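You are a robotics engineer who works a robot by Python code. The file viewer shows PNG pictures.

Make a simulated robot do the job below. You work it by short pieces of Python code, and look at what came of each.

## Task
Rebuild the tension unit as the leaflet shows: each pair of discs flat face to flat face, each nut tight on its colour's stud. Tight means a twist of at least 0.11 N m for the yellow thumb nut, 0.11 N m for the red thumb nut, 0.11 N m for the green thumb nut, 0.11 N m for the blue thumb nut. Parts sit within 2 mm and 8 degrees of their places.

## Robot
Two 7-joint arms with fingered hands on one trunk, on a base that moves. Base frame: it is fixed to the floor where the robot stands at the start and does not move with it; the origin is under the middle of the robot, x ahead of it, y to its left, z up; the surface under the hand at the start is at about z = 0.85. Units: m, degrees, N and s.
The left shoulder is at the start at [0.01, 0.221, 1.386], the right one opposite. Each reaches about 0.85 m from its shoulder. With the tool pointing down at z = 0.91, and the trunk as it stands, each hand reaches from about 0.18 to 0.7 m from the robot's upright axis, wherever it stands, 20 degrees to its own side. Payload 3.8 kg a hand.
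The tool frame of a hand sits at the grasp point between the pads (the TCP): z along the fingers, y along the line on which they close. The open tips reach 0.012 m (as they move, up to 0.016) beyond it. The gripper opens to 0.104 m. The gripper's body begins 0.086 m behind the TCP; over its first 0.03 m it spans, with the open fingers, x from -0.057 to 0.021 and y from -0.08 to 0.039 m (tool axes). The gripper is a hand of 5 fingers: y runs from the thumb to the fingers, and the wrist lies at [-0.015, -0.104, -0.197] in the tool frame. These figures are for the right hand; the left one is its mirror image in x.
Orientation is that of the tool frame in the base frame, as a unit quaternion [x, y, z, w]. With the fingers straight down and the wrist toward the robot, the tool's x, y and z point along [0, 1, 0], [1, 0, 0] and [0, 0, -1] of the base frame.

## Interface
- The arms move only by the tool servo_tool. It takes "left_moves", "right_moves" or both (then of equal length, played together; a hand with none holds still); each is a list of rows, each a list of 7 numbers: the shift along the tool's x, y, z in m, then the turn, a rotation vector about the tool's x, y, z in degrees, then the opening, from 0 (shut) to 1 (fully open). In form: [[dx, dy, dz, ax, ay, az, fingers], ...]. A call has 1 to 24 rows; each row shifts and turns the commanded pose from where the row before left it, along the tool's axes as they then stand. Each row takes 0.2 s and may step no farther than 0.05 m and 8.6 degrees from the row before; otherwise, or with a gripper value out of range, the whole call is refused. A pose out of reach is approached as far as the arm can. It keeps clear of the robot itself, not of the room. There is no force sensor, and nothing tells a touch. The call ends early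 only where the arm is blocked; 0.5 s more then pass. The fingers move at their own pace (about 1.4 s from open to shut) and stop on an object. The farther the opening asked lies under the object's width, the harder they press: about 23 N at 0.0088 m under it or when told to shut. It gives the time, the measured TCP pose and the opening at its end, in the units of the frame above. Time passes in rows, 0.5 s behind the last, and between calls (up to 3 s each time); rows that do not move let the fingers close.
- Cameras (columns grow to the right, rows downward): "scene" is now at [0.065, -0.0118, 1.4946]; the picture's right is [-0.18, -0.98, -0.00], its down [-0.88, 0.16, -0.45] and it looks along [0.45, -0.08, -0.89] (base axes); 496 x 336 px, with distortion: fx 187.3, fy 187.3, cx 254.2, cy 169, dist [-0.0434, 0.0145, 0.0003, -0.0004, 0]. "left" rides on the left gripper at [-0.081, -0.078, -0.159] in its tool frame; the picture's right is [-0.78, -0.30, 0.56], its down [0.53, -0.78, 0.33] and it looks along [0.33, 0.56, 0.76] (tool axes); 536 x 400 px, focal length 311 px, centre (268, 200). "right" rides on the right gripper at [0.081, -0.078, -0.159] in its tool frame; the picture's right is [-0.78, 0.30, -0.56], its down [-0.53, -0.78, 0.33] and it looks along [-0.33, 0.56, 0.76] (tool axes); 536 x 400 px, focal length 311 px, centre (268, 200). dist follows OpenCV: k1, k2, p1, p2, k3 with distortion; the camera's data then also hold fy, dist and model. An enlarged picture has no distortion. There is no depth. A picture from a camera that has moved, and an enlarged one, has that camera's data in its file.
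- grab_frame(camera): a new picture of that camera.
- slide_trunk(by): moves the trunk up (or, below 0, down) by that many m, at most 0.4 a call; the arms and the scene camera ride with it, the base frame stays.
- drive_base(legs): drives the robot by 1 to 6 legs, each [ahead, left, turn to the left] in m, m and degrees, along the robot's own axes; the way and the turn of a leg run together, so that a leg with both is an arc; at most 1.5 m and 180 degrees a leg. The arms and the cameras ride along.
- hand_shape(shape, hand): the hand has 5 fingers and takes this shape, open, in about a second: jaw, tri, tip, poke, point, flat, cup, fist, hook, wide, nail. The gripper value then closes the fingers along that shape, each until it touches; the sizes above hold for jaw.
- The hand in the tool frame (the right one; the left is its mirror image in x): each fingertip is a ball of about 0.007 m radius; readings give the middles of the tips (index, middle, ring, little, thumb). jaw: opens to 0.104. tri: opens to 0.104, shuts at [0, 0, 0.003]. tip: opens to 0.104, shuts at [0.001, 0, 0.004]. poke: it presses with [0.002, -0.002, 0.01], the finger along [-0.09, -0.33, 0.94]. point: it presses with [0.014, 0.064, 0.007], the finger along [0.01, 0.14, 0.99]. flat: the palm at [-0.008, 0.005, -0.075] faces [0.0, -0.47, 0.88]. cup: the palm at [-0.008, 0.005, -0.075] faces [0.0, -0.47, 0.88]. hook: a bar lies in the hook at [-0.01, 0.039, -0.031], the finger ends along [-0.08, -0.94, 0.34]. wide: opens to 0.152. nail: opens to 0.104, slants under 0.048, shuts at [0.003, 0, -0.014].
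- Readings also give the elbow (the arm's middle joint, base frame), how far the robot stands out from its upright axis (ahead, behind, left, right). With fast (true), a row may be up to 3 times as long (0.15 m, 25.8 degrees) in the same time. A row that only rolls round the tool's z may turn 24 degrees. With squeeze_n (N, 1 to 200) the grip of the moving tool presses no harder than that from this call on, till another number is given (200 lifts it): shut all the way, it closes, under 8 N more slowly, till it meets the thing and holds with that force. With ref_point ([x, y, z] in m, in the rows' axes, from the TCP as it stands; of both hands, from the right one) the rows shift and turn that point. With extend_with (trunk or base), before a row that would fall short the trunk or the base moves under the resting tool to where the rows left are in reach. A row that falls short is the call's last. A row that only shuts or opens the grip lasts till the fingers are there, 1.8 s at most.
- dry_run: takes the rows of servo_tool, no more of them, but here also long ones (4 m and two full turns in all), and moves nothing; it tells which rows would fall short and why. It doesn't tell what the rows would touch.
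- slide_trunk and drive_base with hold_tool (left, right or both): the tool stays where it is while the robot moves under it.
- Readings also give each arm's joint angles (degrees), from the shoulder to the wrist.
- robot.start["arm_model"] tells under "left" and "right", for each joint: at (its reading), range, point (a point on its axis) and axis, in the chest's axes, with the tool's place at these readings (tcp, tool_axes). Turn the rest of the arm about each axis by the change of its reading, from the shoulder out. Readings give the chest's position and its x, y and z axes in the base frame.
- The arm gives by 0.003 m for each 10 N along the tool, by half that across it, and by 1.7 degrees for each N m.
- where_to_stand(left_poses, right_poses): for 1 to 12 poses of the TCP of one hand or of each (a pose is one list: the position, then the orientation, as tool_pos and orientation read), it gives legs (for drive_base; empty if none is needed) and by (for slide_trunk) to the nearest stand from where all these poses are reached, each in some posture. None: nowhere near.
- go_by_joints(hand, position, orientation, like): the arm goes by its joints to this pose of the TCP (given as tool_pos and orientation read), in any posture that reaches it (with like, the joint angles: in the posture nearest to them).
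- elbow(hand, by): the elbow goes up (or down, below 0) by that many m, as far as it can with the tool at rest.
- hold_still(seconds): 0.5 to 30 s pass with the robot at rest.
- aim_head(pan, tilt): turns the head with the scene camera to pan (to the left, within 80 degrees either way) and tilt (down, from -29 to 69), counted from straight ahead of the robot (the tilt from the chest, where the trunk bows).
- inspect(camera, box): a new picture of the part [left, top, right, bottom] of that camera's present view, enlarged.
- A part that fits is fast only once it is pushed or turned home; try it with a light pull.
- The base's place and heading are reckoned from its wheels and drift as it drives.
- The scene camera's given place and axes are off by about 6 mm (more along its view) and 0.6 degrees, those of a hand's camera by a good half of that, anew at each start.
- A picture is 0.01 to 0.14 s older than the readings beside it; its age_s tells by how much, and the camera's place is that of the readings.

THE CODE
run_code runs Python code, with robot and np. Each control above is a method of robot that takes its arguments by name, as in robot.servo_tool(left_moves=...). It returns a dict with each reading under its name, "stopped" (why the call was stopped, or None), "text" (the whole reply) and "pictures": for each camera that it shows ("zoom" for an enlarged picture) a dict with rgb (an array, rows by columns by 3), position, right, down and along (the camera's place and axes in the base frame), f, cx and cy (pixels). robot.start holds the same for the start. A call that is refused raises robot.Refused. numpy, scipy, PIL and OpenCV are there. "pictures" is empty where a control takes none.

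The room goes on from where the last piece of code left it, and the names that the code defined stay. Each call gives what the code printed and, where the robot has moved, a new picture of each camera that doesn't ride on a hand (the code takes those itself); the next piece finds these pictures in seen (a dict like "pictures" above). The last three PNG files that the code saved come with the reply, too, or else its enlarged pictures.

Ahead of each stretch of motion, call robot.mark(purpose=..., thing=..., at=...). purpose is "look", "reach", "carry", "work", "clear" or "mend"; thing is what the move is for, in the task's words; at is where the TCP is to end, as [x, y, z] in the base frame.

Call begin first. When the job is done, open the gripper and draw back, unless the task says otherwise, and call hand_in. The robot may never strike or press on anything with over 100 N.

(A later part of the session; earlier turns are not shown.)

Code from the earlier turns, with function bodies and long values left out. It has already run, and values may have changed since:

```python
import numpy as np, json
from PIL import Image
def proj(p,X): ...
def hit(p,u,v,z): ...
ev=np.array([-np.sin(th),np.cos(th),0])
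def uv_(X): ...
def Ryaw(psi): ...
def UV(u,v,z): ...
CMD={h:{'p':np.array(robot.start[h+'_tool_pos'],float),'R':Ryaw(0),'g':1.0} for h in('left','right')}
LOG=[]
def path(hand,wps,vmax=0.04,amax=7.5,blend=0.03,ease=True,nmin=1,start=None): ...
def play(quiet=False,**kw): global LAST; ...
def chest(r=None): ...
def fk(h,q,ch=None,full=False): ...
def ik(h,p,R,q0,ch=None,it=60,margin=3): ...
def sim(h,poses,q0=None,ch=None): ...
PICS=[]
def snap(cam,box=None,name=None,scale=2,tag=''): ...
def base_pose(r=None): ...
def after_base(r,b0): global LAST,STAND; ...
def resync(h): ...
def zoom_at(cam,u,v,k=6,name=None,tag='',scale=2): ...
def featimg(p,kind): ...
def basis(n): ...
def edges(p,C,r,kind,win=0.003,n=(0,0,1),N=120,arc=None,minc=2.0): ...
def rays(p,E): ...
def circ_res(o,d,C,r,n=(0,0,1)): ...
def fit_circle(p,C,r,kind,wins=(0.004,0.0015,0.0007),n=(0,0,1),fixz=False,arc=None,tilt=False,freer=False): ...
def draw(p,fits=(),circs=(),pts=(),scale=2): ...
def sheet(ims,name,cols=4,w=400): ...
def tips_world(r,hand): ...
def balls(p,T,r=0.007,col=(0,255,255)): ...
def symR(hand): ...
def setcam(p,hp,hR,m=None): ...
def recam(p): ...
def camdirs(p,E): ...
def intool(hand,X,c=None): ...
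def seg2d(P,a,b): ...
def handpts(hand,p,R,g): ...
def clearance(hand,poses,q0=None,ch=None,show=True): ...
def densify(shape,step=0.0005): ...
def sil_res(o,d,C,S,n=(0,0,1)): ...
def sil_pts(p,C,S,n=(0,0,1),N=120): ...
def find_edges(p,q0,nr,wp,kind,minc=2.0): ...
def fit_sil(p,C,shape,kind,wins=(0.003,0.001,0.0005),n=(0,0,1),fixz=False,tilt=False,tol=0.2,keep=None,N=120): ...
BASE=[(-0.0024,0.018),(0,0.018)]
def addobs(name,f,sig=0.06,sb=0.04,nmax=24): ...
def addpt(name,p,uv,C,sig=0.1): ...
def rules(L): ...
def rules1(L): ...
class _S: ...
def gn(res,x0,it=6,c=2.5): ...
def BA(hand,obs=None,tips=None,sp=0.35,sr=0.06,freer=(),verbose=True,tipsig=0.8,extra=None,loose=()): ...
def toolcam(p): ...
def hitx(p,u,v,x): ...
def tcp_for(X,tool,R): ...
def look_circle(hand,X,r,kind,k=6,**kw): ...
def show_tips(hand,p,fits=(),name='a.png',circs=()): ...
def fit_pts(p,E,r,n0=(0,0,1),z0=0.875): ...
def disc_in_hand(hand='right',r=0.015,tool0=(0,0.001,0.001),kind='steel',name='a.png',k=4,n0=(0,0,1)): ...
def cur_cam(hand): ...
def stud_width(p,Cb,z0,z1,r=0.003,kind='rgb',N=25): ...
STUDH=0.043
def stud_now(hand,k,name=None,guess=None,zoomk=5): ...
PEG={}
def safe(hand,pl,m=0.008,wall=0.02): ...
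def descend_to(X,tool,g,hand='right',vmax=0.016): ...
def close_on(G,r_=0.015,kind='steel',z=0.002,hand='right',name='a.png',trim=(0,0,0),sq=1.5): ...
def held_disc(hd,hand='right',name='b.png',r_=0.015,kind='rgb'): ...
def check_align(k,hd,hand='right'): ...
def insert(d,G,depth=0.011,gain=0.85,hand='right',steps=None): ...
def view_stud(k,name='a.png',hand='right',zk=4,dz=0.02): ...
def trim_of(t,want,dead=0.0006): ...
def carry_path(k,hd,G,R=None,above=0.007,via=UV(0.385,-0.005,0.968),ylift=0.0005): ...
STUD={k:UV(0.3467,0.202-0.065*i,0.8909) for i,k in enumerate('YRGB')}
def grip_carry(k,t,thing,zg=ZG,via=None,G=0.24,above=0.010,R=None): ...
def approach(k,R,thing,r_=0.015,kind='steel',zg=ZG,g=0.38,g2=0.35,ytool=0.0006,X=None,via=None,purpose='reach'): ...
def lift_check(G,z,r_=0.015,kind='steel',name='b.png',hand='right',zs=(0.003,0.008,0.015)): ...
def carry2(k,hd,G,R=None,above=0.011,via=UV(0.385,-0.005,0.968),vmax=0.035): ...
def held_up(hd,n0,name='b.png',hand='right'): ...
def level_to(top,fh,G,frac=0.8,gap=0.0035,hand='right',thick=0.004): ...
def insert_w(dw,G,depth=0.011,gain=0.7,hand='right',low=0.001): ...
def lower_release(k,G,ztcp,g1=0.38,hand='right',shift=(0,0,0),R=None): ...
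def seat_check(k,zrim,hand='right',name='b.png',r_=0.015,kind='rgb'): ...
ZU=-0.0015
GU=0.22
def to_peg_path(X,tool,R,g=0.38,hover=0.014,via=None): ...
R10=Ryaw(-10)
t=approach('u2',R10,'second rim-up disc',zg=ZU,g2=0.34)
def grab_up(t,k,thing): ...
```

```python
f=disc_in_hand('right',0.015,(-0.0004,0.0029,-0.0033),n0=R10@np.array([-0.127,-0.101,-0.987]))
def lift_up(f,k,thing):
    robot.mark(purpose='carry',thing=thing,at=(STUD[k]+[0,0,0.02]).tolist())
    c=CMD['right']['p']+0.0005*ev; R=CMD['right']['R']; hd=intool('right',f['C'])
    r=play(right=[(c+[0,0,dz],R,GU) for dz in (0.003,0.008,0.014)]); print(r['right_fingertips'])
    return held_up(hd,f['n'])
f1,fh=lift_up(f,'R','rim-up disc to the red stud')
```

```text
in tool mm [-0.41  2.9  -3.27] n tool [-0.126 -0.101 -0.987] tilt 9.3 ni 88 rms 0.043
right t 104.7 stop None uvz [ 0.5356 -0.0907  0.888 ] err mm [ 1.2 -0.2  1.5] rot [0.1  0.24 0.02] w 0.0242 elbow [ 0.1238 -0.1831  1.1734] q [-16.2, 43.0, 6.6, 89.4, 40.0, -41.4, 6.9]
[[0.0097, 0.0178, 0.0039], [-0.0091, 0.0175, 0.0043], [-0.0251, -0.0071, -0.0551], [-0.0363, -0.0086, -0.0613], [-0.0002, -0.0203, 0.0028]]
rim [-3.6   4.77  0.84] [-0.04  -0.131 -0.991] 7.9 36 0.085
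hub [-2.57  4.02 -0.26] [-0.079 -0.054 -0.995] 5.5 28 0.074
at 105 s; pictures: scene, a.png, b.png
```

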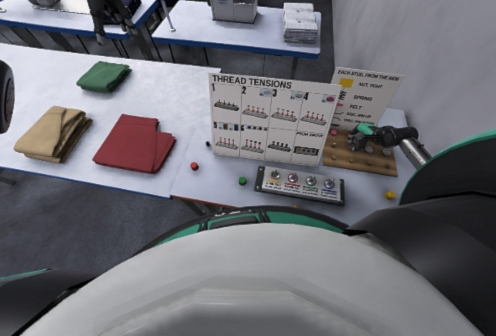

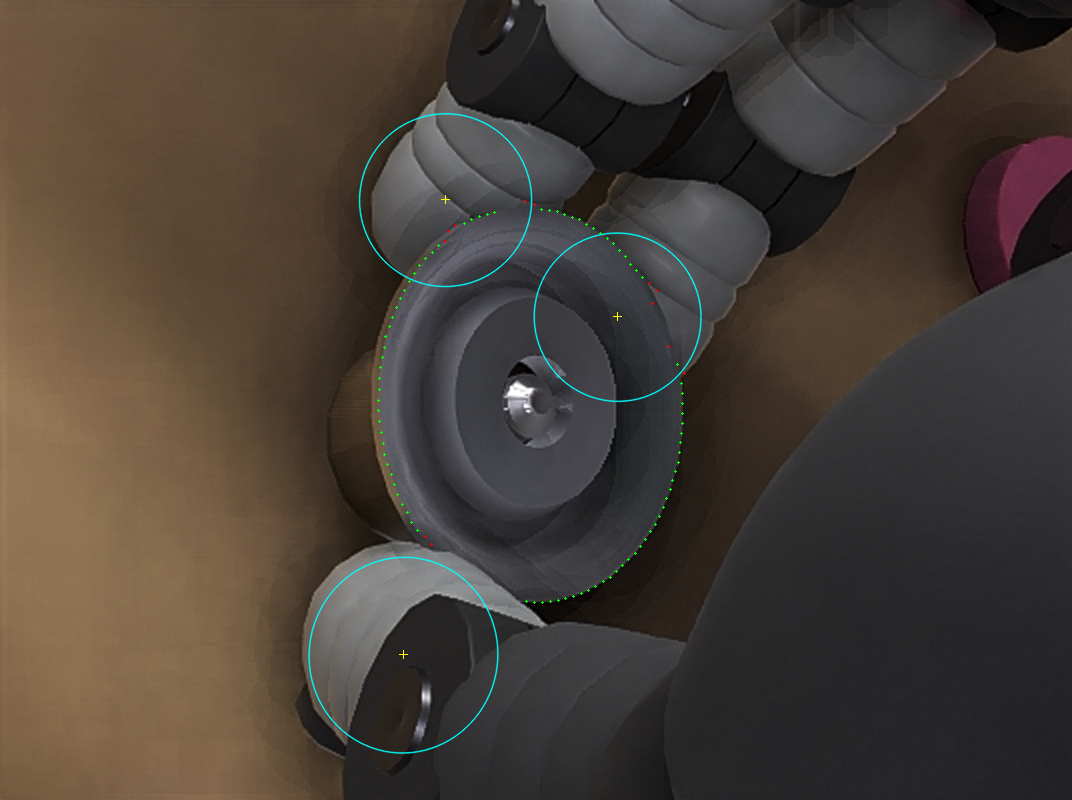

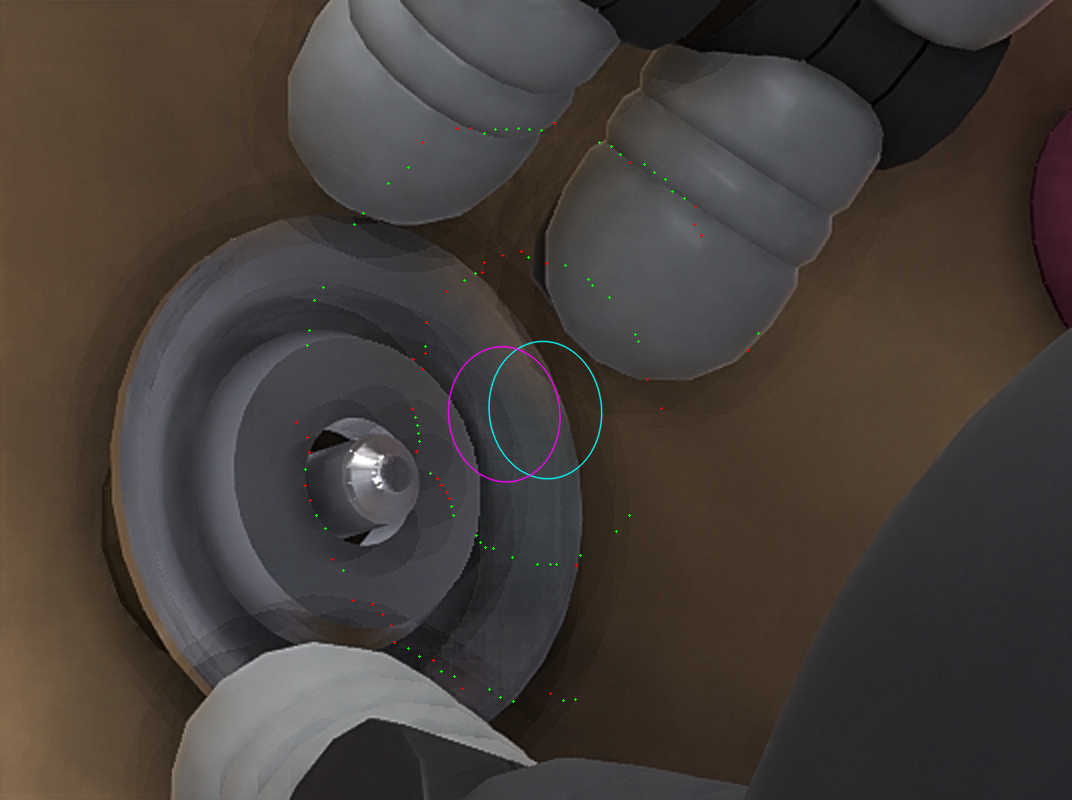

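```python
f=look_circle('right',PEG['u2'],0.015,'steel',k=5); print('now in tool',intool('right',f['C'])*1000,uv_(f['C']),f['ni'])
rp=[q for q in PICS if q['cam']=='right']
pb=recam(rp[-3]); cb=rp[-3]['cmd']['right']; print(pb['pose_id'],len(LOG))
zt=0.8737+0.0045
print('peg tip before lift (tool)',intool('right',hit(pb,536/2,401/2,zt),cb)*1000,uv_(hit(pb,536/2,401/2,zt)))
pa_=recam(rp[-2]); print('peg tip after lift',intool('right',hit(pa_,390/2,472/2,zt-0.0012))*1000,uv_(hit(pa_,390/2,472/2,zt-0.0012)))
p0=recam(rp[-5]); print('peg tip before closing',intool('right',hit(p0,563/2,400/2,zt),rp[-5]['cmd']['right'])*1000,uv_(hit(p0,563/2,400/2,zt)))
# joint errors against the commanded pose, for the last stops
for c,rd in LOG[-26:]:
    q=np.array(rd['right_joint angles']); ch=chest(rd); q2,e,_=ik('right',c['right']['p'],c['right']['R'],q,ch,margin=0)
    print(rd['time_s'],uv_(c['right']['p']),np.round(1000*(uv_(np.array(rd['right_tool_pos']))-uv_(c['right']['p'])),1),np.round(1000*(uv_(fk('right',q,ch)[0])-uv_(c['right']['p'])),1),rd['chest position'])
```

```text
now in tool [-1.0668  1.8155 13.9719] [ 0.5364 -0.0912  0.8725] 92
55 56
peg tip before lift (tool) [ 1.0947  1.6165 -5.7292] [ 0.5358 -0.0896  0.8782]
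peg tip after lift [-0.4052  1.1022  9.4708] [ 0.5356 -0.0907  0.877 ]
peg tip before closing [ 0.4345 -0.7076 -5.7292] [ 0.5349 -0.0904  0.8782]
60.3 [ 0.4748 -0.2308  0.887 ] [ 1.  -0.2 -1.7] [ 2.2 -0.7 -1. ] [0.0442, 0.2056, 1.3847]
61.2 [ 0.4746 -0.2313  0.873 ] [-0.5  0.4 -0.7] [ 0.7 -0.7 -0.9] [0.0443, 0.2056, 1.3847]
62.5 [ 0.4746 -0.2313  0.873 ] [-0.3  0.2 -0.6] [ 0.8 -1.  -1.2] [0.0442, 0.2057, 1.3847]
66.0 [0.345  0.0068 0.9433] [ 1.3 -1.5 -1.2] [ 0.8 -1.2 -2.1] [0.0442, 0.206, 1.3844]
67.5 [0.3442 0.007  0.9271] [ 0.4 -1.3 -1.2] [-0.2 -1.4 -1.1] [0.0443, 0.2058, 1.3844]
69.3 [0.3442 0.007  0.9089] [ 0.5 -1.5 -0.1] [ 0.2 -1.6 -1.7] [0.0443, 0.2058, 1.3844]
71.7 [ 0.5354 -0.0211  0.8904] [-0.1 -0.2  0.6] [-0.2 -1.8 -0.6] [0.0446, 0.2056, 1.3844]
72.9 [ 0.5365 -0.0209  0.8754] [ 0.  -0.7 -1.5] [ 0.2 -1.2 -2. ] [0.0443, 0.2058, 1.3844]
74.6 [ 0.5365 -0.0209  0.8754] [ 0.  -0.7 -1.3] [ 0.3 -1.5 -2. ] [0.0444, 0.2058, 1.3844]
78.5 [0.3463 0.2011 0.9451] [ 0.6 -0.2 -0.2] [ 0.7 -0.3 -1.4] [0.0444, 0.2061, 1.385]
81.4 [ 0.536  -0.021   0.8891] [ 2.  -0.4 -1.6] [ 1.7 -0.9 -1.4] [0.0445, 0.2057, 1.385]
82.5 [ 0.5351 -0.0217  0.8728] [ 0.1  0.6 -0.2] [ 0.1  0.1 -1.2] [0.0443, 0.2058, 1.3849]
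83.7 [ 0.5365 -0.0219  0.8728] [ 0.  -0.1 -1.2] [ 0.7 -0.3 -1. ] [0.0443, 0.2058, 1.3849]
84.9 [ 0.5365 -0.0219  0.8878] [-0.1 -1.8 -0.2] [ 0.2 -1.  -0.4] [0.0442, 0.2058, 1.3849]
86.9 [ 0.5364 -0.0218  0.8708] [ 0.3  0.  -0.1] [ 0.5 -1.3 -0.2] [0.0439, 0.2062, 1.385]
87.9 [ 0.5363 -0.0213  0.8698] [ 0.3 -0.7  0.6] [ 1.  -2.   1.2] [0.044, 0.206, 1.3849]
88.8 [ 0.5364 -0.0207  0.8718] [ 0.  -1.4 -1. ] [ 0.1 -2.3 -1.6] [0.0439, 0.2057, 1.3849]
89.9 [ 0.5357 -0.021   0.8858] [0.9 0.2 1.6] [ 1.3 -0.7 -0.3] [0.0444, 0.2057, 1.3849]
93.5 [0.3443 0.2015 0.9411] [ 1.9  0.4 -1.1] [ 1.4 -0.1 -1.5] [0.0443, 0.206, 1.385]
94.6 [0.343  0.2003 0.938 ] [1.8 1.1 0.2] [ 2.  -0.8 -0.1] [0.0445, 0.2057, 1.3846]
96.0 [0.3429 0.2008 0.9227] [-1.2 -1.8 -0.3] [ 0.9 -2.3  0. ] [0.0443, 0.2058, 1.3847]
97.5 [0.3439 0.2018 0.9109] [ 1.  -0.7  0.2] [ 0.3 -1.1 -0.6] [0.0443, 0.2059, 1.3847]
100.9 [ 0.5358 -0.0909  0.8882] [ 1.  -1.8  0.1] [ 0.6 -1.3 -1.5] [0.0445, 0.2057, 1.3844]
102.2 [ 0.5357 -0.0907  0.8725] [ 2.2 -1.  -0.4] [ 1.4 -1.7 -1.1] [0.0445, 0.2057, 1.3844]
103.6 [ 0.5344 -0.091   0.8725] [-0.1 -2.  -0.3] [ 0.  -1.6 -0.9] [0.0442, 0.2057, 1.3844]
104.7 [ 0.5344 -0.0905  0.8865] [ 1.2 -0.2  1.5] [ 0.6 -0.8 -0.1] [0.0443, 0.2058, 1.3844]
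at 105 s; pictures: 257_zoom.png
```

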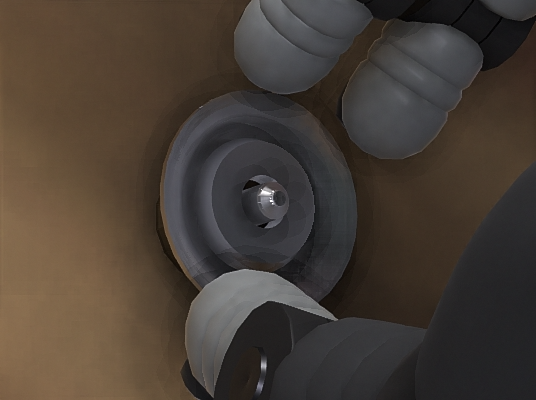

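```python
robot.mark(purpose='mend',thing='second rim-up disc',at=PEG['u2'].tolist())
ZU=0.0016; Xt=UV(0.5362,-0.0909,0.8735); R=CMD['right']['R']; c=CMD['right']['p']; e=tcp_for(Xt,(0,0.0008,ZU),R)
pl=[(c,R,0.34),(c-[0,0,0.001],R,0.34)]; pl+=path('right',[(e,R,0.34)],vmax=0.008,start={'p':pl[-1][0],'R':R,'g':0.34})
r=play(right=pl)
f=look_circle('right',Xt,0.015,'steel',k=5); t=intool('right',f['C']); print('at grip',(t*1000).round(2),uv_(f['C']),f['ni']); show_tips('right',f['pic'],[f])
def peg_fit(fd,name='c.png',ztip=0.0042):
    """peg head (flat tip r 1.0, shoulder r 2.5) relative to the disc's centre, in tool axes"""
    q=proj(cur_cam('right'),fd['C']); p=recam(zoom_at('right',*q,6)); 
    im=draw(p,circs=[(fd['C'],0.0035,fd['n']),(fd['C']+[0,0,ztip],0.001,None,(255,0,255)),(fd['C']+[0,0,ztip-0.0015],0.0025,None,(255,0,255))],scale=2)
    Image.fromarray(im[250:550,336:736]).resize((1000,750),Image.LANCZOS).save(name); return p
p=peg_fit(f)
```

```text
right t 106.2 stop None uvz [ 0.5352 -0.0911  0.8762] err mm [-0.2 -0.1  1.1] rot [0.18 0.15 0.02] w 0.036 elbow [ 0.124  -0.1808  1.1712] q [-14.9, 42.4, 5.4, 86.9, 40.2, -39.9, 5.8]
at grip [0.03 0.45 2.57] [ 0.5358 -0.0909  0.8725] 118
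at 106 s; pictures: scene, a.png, c.png
```

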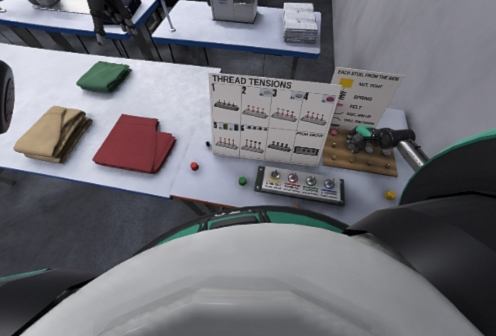

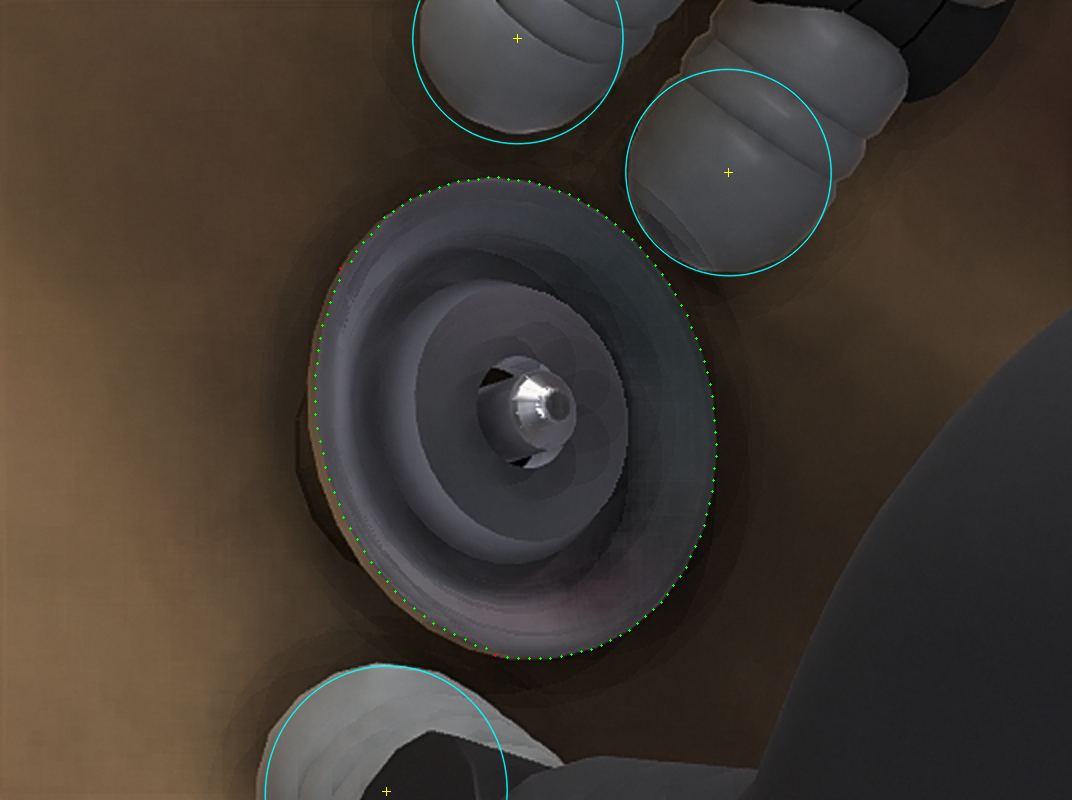

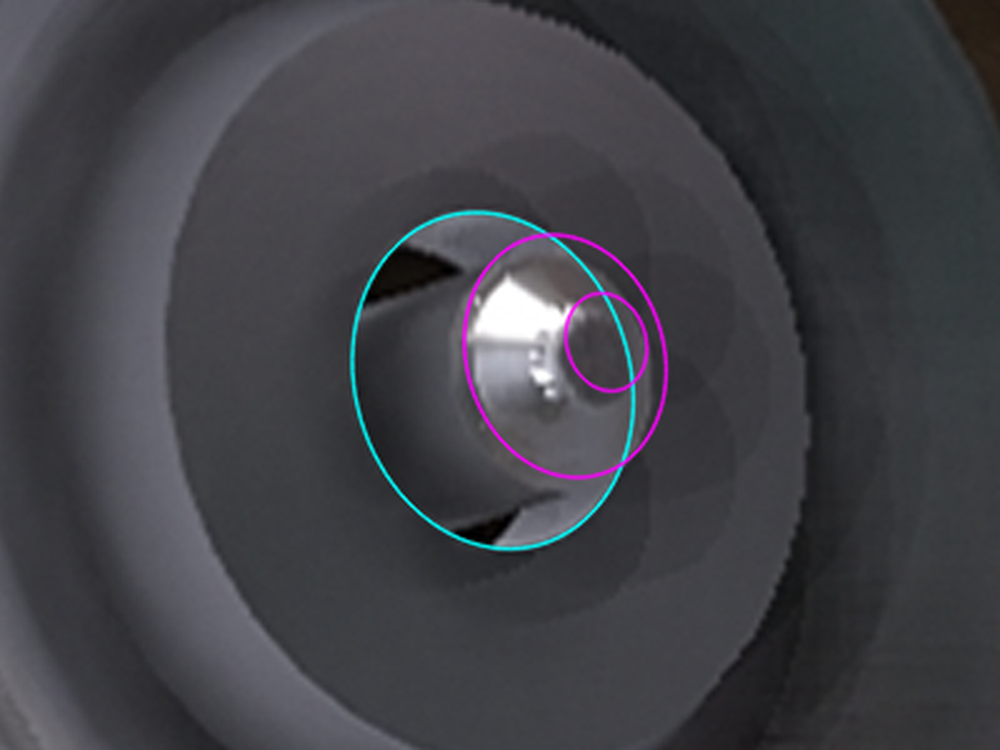

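```python
GU=0.228
f=close_on(GU,z=ZU,trim=(0,-0.0004,0.001),sq=2); p=peg_fit(f)
```

```text
right t 107.9 stop None uvz [ 0.5366 -0.0921  0.8754] err mm [ 1.6 -1.   1.3] rot [0.1  0.24 0.02] w 0.024 elbow [ 0.1263 -0.178   1.1715] q [-15.0, 42.2, 5.3, 86.8, 40.2, -39.7, 5.8]
[[0.0082, 0.0182, 0.0042], [-0.0093, 0.0177, 0.0035], [-0.025, -0.0059, -0.0588], [-0.0355, -0.0069, -0.0652], [-0.0003, -0.0216, 0.0029]]
in tool mm [ 0.36 -0.21 -0.01] n tool [ 0.03  -0.094 -0.995] tilt 5.7 ni 71 rms 0.046
at 108 s; pictures: scene, a.png, c.png
```

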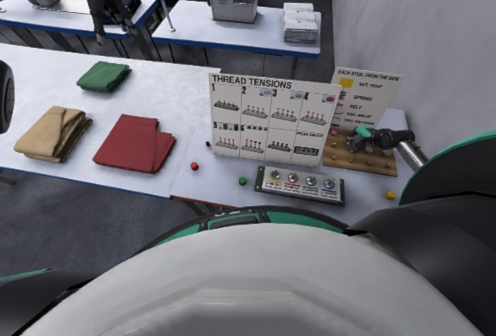

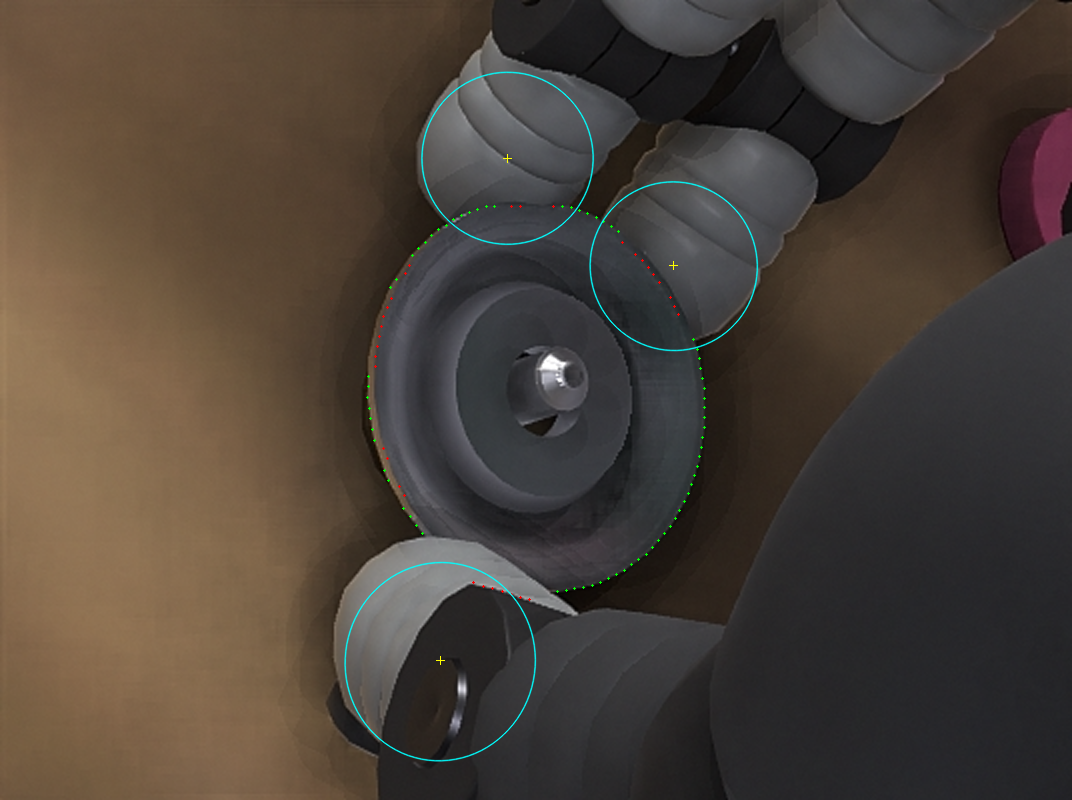

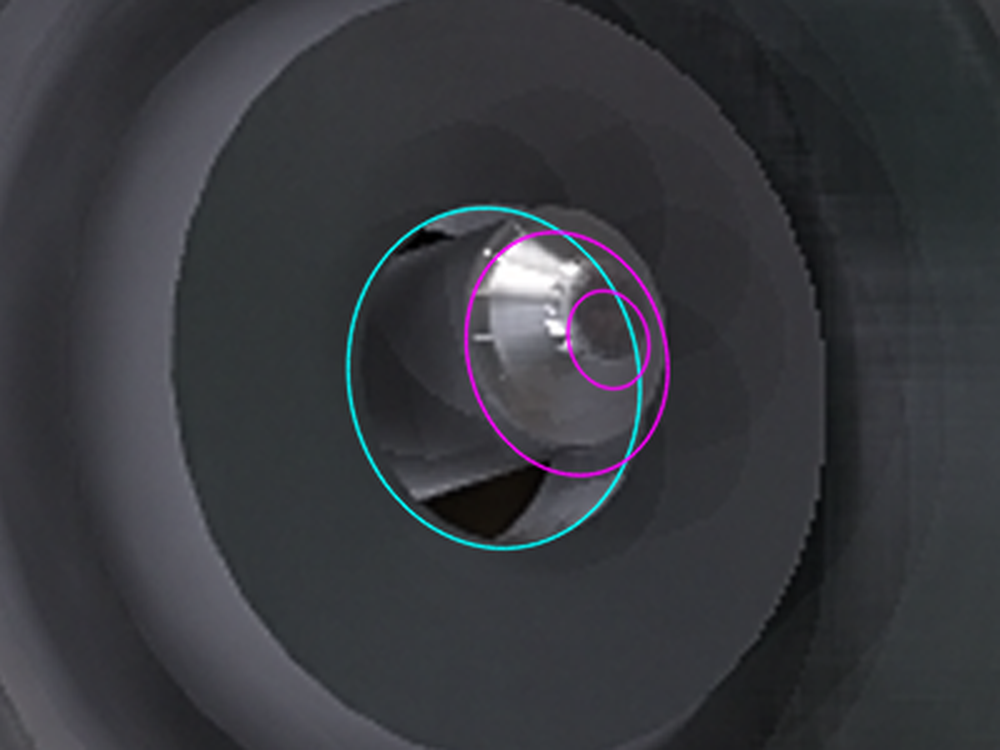

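```python
f1,fh=held_up(intool('right',f['C']),f['n'])
fo=fit_circle(p,fh['C'],0.008,'rgb',wins=(0.0008,0.0004),tilt=True,n=fh['n']); print('earlier picture',intool('right',fo['C'])*1000,R.T@fo['n'])
def edge_z(fh,hand='right'):
    c=CMD[hand]; C=intool(hand,fh['C']); n=c['R'].T@fh['n']; out={}
    for k,d in {'index':(0.43,0.9),'middle':(-0.43,0.9),'thumb':(0,-1)}.items():
        d=np.array(d)*0.015; out[k]=round(float(1000*(C[2]-(n[0]*d[0]+n[1]*d[1])/n[2])),1)
    print('rim top z at',out)
edge_z(fh)
```

```text
rim [ 0.4  -0.22 -0.04] [ 0.033 -0.093 -0.995] 5.7 100 0.045
hub [0.   0.14 0.26] [ 0.009 -0.076 -0.997] 4.4 115 0.035
earlier picture [0.0003 0.1455 0.2637] [ 0.0095 -0.076  -0.9971]
rim top z at {'index': -0.7, 'middle': -0.8, 'thumb': 1.4}
at 108 s; pictures: b.png
```

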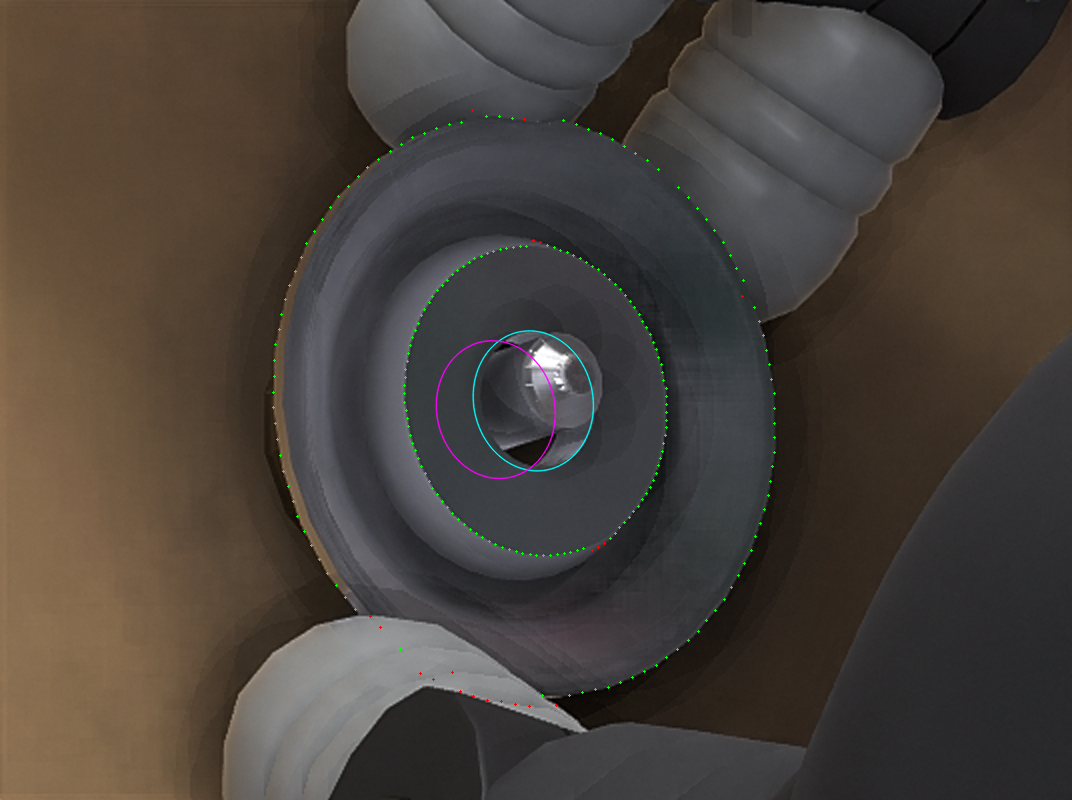

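```python
r=robot.hold_still(seconds=1.0); LAST=r; print(r['right_fingertips'],r['right_gripper_width'])
f1,fh=held_up(intool('right',fh['C']),fh['n']); edge_z(fh)
```

```text
[[0.0082, 0.0166, 0.0036], [-0.0092, 0.0168, 0.0042], [-0.025, -0.006, -0.0585], [-0.0371, -0.0084, -0.0644], [-0.0002, -0.02, 0.0033]] 0.0226
rim [-0.59  0.83 -0.1 ] [ 0.01  -0.129 -0.992] 7.4 69 0.084
hub [-0.51  1.29 -1.25] [-0.011 -0.249 -0.968] 14.4 110 0.041
rim top z at {'index': -4.8, 'middle': -4.7, 'thumb': 2.6}
at 109 s; pictures: scene, b.png
```

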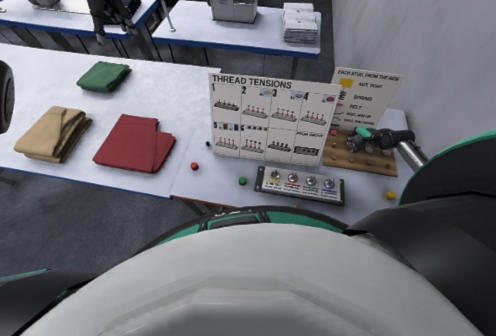

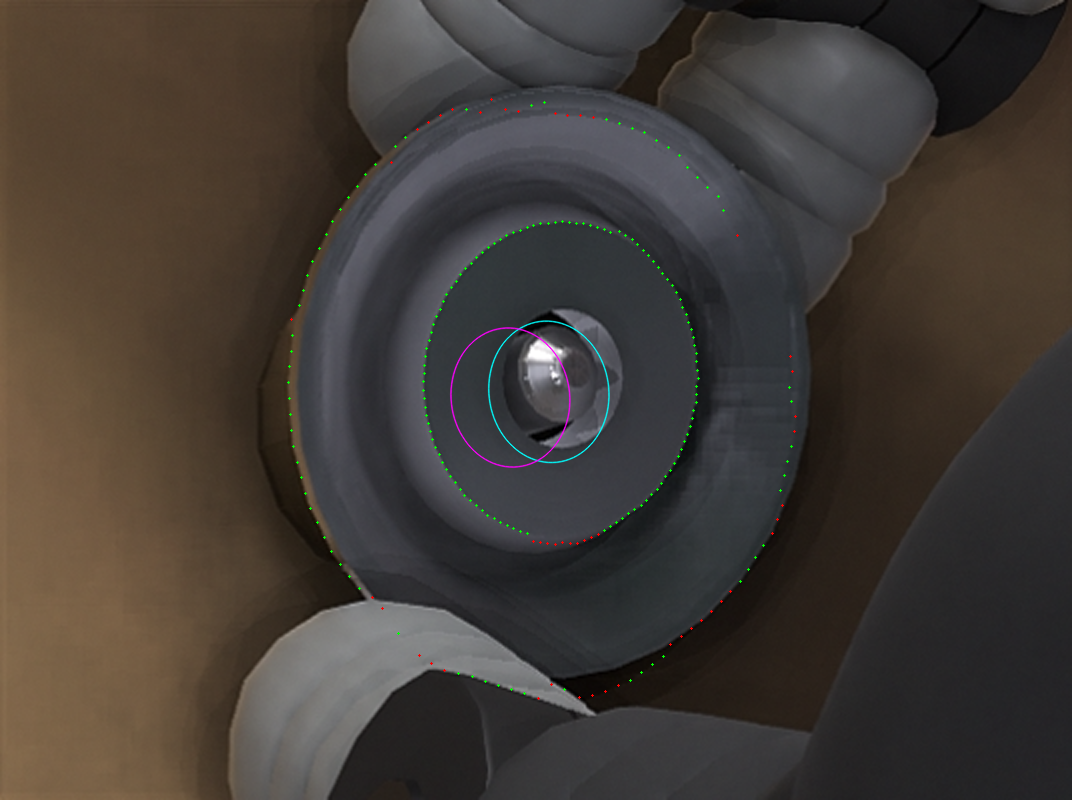

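```python
c=CMD['right']['p']; R=CMD['right']['R']; ZU=0.003; GU=0.24
c2=c+[0,0,0.0016]
r=play(right=[(c,R,0.28),(c,R,0.33),(c2,R,0.33)])
f=look_circle('right',Xt,0.015,'steel',k=5); t=intool('right',f['C']); print('at grip',(t*1000).round(2),uv_(f['C']),f['ni']); show_tips('right',f['pic'],[f]); p=peg_fit(f)
```

```text
right t 110.4 stop None uvz [ 0.5358 -0.0916  0.8758] err mm [ 0.8 -0.5  0.1] rot [0.1  0.24 0.02] w 0.0342 elbow [ 0.1301 -0.1814  1.1707] q [-15.1, 42.3, 5.5, 87.1, 40.2, -39.9, 5.9]
at grip [-0.36  1.58  2.63] [ 0.5366 -0.0912  0.8731] 116
at 110 s; pictures: scene, a.png, c.png
```

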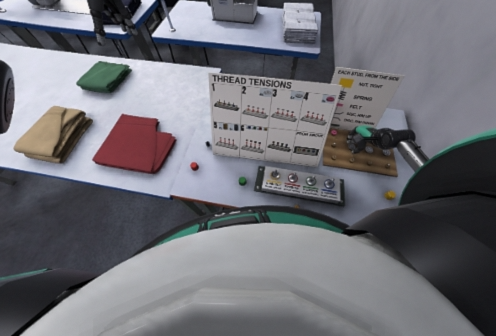

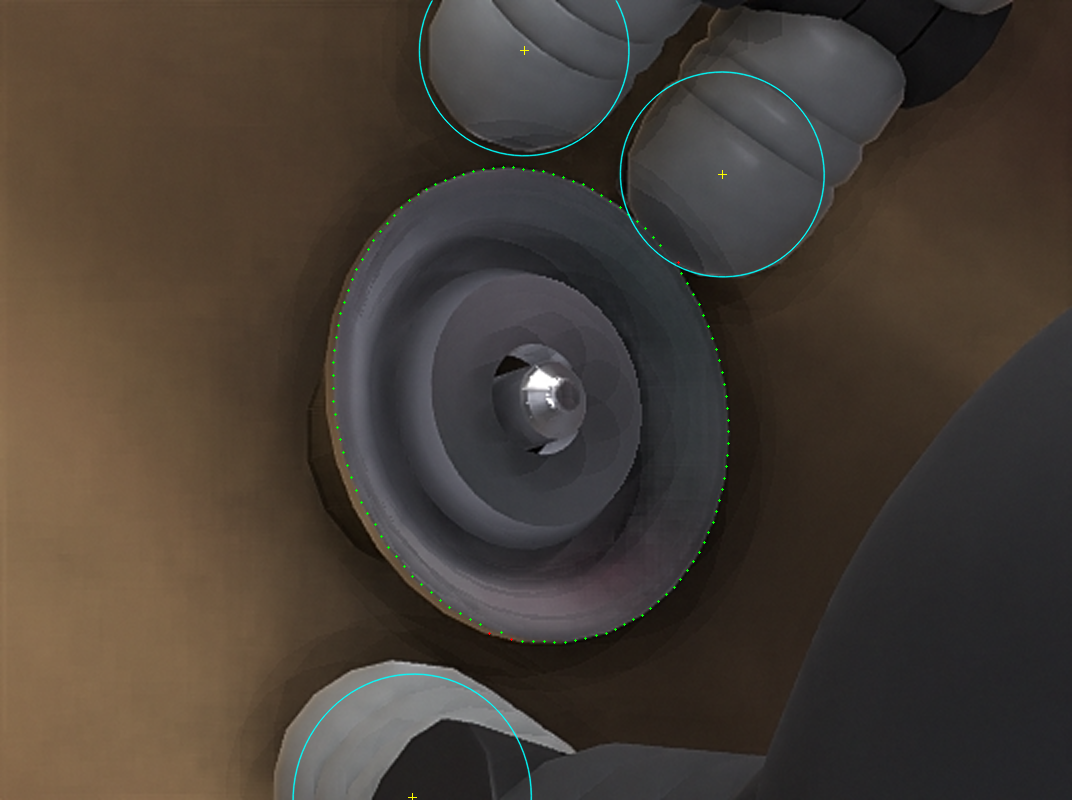

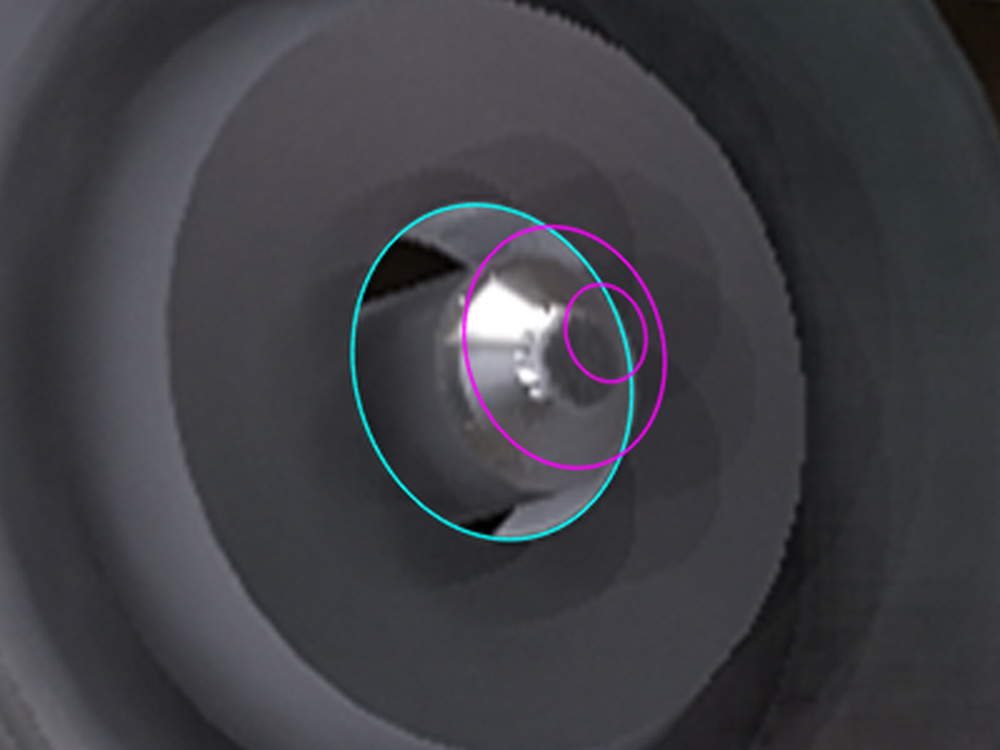

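```python
def crop_to_tool(p,x,y,z): return intool('right',hit(p,(336+x/2.5)/2,(250+y/2.5)/2,z),p['cmd']['right'])
peg=crop_to_tool(p,582,360,f['C'][2]+0.0042); print('peg',peg*1000)
r=play(right=[(c2,R,0.28),(c2,R,GU)],squeeze_n=1.5); print(r['right_fingertips'])
f1,fh=held_up(np.array([0,0.0005,0.0026]),np.array([0,0,1.]),name='a.png'); edge_z(fh); print('disc - peg',(intool('right',fh['C'])-peg)[:2]*1000); p=peg_fit(fh)
```

```text
peg [-0.0349  0.7775 -1.5723]
right t 112.3 stop None uvz [ 0.5358 -0.0917  0.8758] err mm [ 0.8 -0.6  0.1] rot [0.1  0.24 0.02] w 0.0256 elbow [ 0.1301 -0.1814  1.1707] q [-15.1, 42.4, 5.5, 87.1, 40.2, -39.9, 5.9]
[[0.0078, 0.0197, 0.0042], [-0.0092, 0.0192, 0.0044], [-0.0255, -0.0073, -0.0578], [-0.0369, -0.009, -0.0643], [0.0001, -0.0212, 0.0028]]
rim [ 0.33 -0.24  2.48] [ 0.021 -0.023 -1.   ] 1.8 102 0.057
hub [-0.01  0.1   2.67] [-0.002 -0.003 -1.   ] 0.2 111 0.035
rim top z at {'index': 2.6, 'middle': 2.6, 'thumb': 2.7}
disc - peg [ 0.0297 -0.6759]
at 112 s; pictures: scene, a.png, c.png
```

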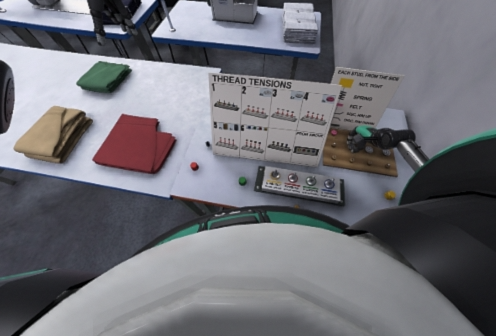

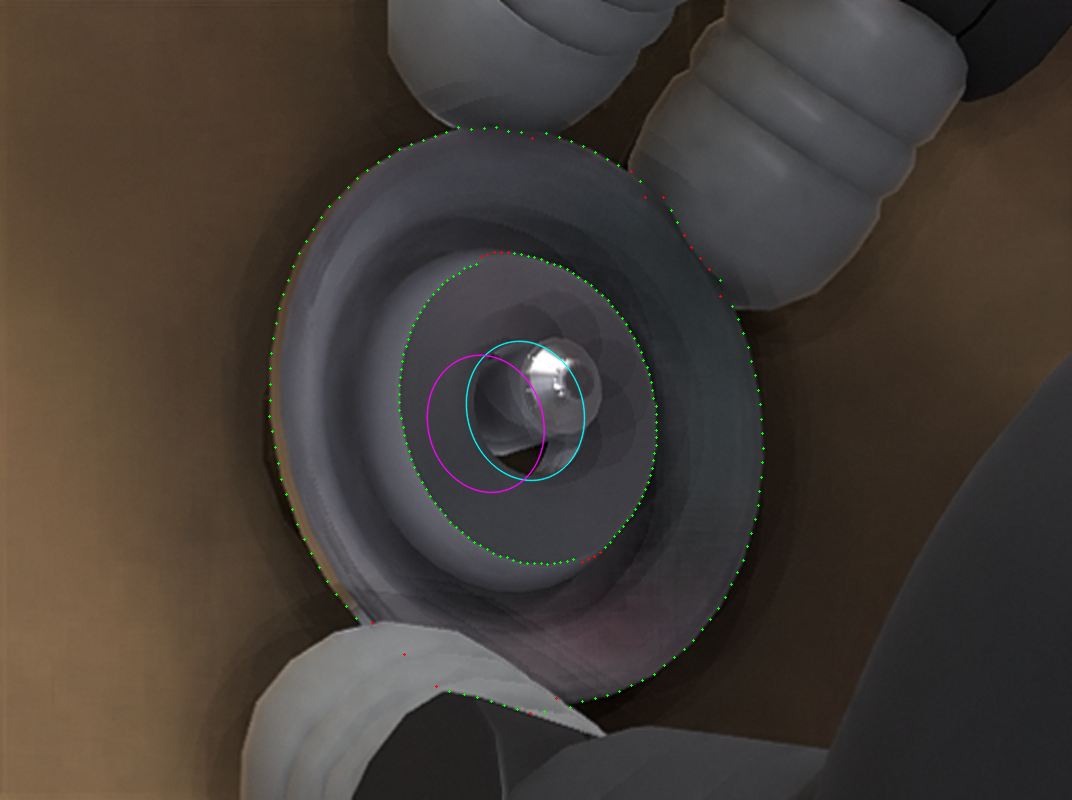

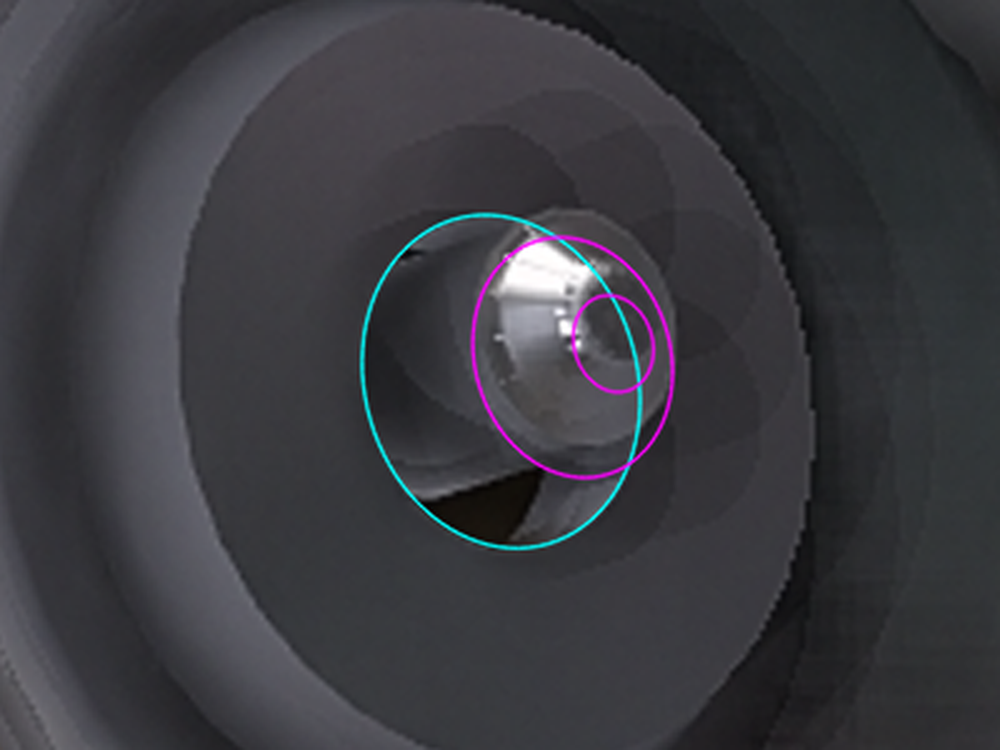

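```python
def lift_up(fh,shift,k,thing,G=0.24,zs=(0.004,0.015)):
    robot.mark(purpose='carry',thing=thing,at=(STUD[k]+[0,0,0.02]).tolist())
    R=CMD['right']['R']; c=CMD['right']['p']+R@np.r_[shift[:2],0]; hd=intool('right',fh['C'])
    r=play(right=[(c+[0,0,dz],R,G) for dz in zs]); print(r['right_fingertips'])
    f1,fh=held_up(hd,fh['n'],name='a.png'); edge_z(fh); return fh
fh=lift_up(fh,(0,0.0006),'R','rim-up disc to the red stud')
```

```text
right t 113.2 stop None uvz [ 0.5352 -0.092   0.8917] err mm [-0.4 -1.   1. ] rot [0.1  0.24 0.02] w 0.0239 elbow [ 0.1232 -0.1863  1.1763] q [-16.6, 43.4, 7.2, 90.1, 40.3, -41.8, 7.1]
[[0.0078, 0.0197, 0.0042], [-0.0092, 0.0192, 0.0044], [-0.0247, -0.0071, -0.0572], [-0.0358, -0.0074, -0.0628], [0.0001, -0.0212, 0.0028]]
rim [ 0.26 -0.42  3.  ] [ 0.016 -0.034 -0.999] 2.2 93 0.05
hub [-0.05 -0.16  3.13] [-0.009 -0.019 -1.   ] 1.2 111 0.033
rim top z at {'index': 2.8, 'middle': 2.9, 'thumb': 3.4}
at 113 s; pictures: scene, a.png
```

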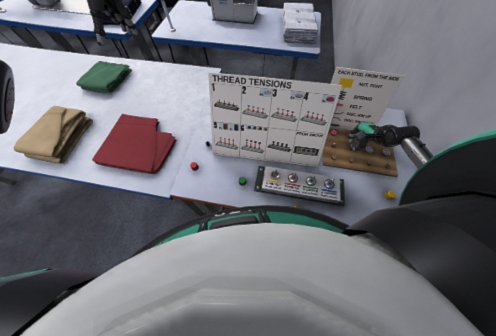

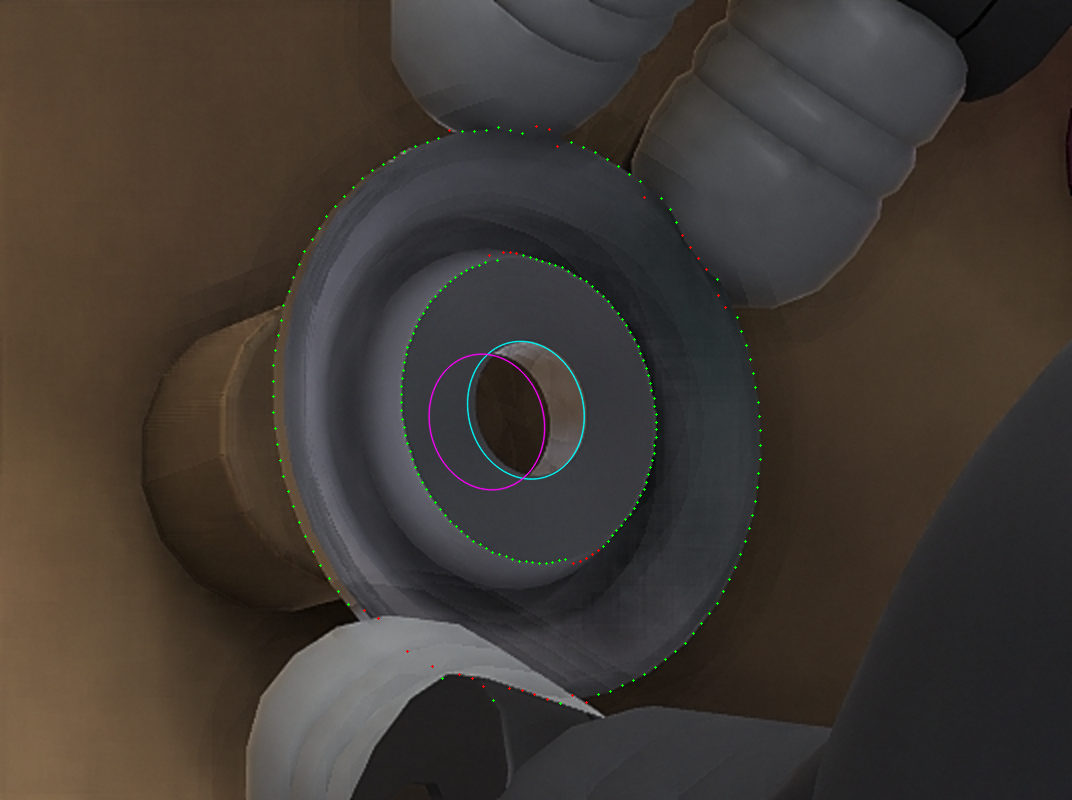

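```python
def carry_up(k,fh,via,G=0.24):
    hd=intool('right',fh['C']); n0=fh['n']
    carry2(k,hd,G,via=via,above=0.0095,vmax=0.042)
    fs=stud_now('right',k,'a.png'); f1,fh=held_up(hd,n0); edge_z(fh)
    dw=fs['C']+[0,0,STUDH]-(fh['C']-0.003*fh['n']); print('stud top - hole (world mm)',dw*1000); return dw,fs,fh
dw,fs,fh=carry_up('R',fh,UV(0.39,-0.005,0.968))
```

```text
right clear {'wall': (0.116, 2, 38), 'L1': (0.056, 4, 5), 'L2': (0.09, 0, 1), 'ik': 0} q end [-32.  19. -12. 133. -11. -66.  35.]
right t 115.9 stop None uvz [0.3478 0.1364 0.948 ] err mm [ 0.9 -0.7  1.5] rot [0.1  0.24 0.02] w 0.0239 elbow [-0.0053 -0.1074  1.1341] q [-32.4, 18.1, -11.4, 132.8, -10.8, -65.6, 33.7]
stud R [0.3468 0.1373 0.8893] ni 97 rms 0.046 vs map [ 0.1  0.3 -1.6]
rim [-0.21  0.04  4.03] [-0.003 -0.024 -1.   ] 1.4 97 0.044
hub [ 0.03 -0.18  3.55] [-0.009 -0.024 -1.   ] 1.5 112 0.034
rim top z at {'index': 3.2, 'middle': 3.3, 'thumb': 3.9}
stud top - hole (world mm) [ 0.1286  0.1528 -7.6599]
at 116 s; pictures: scene, a.png, b.png
```

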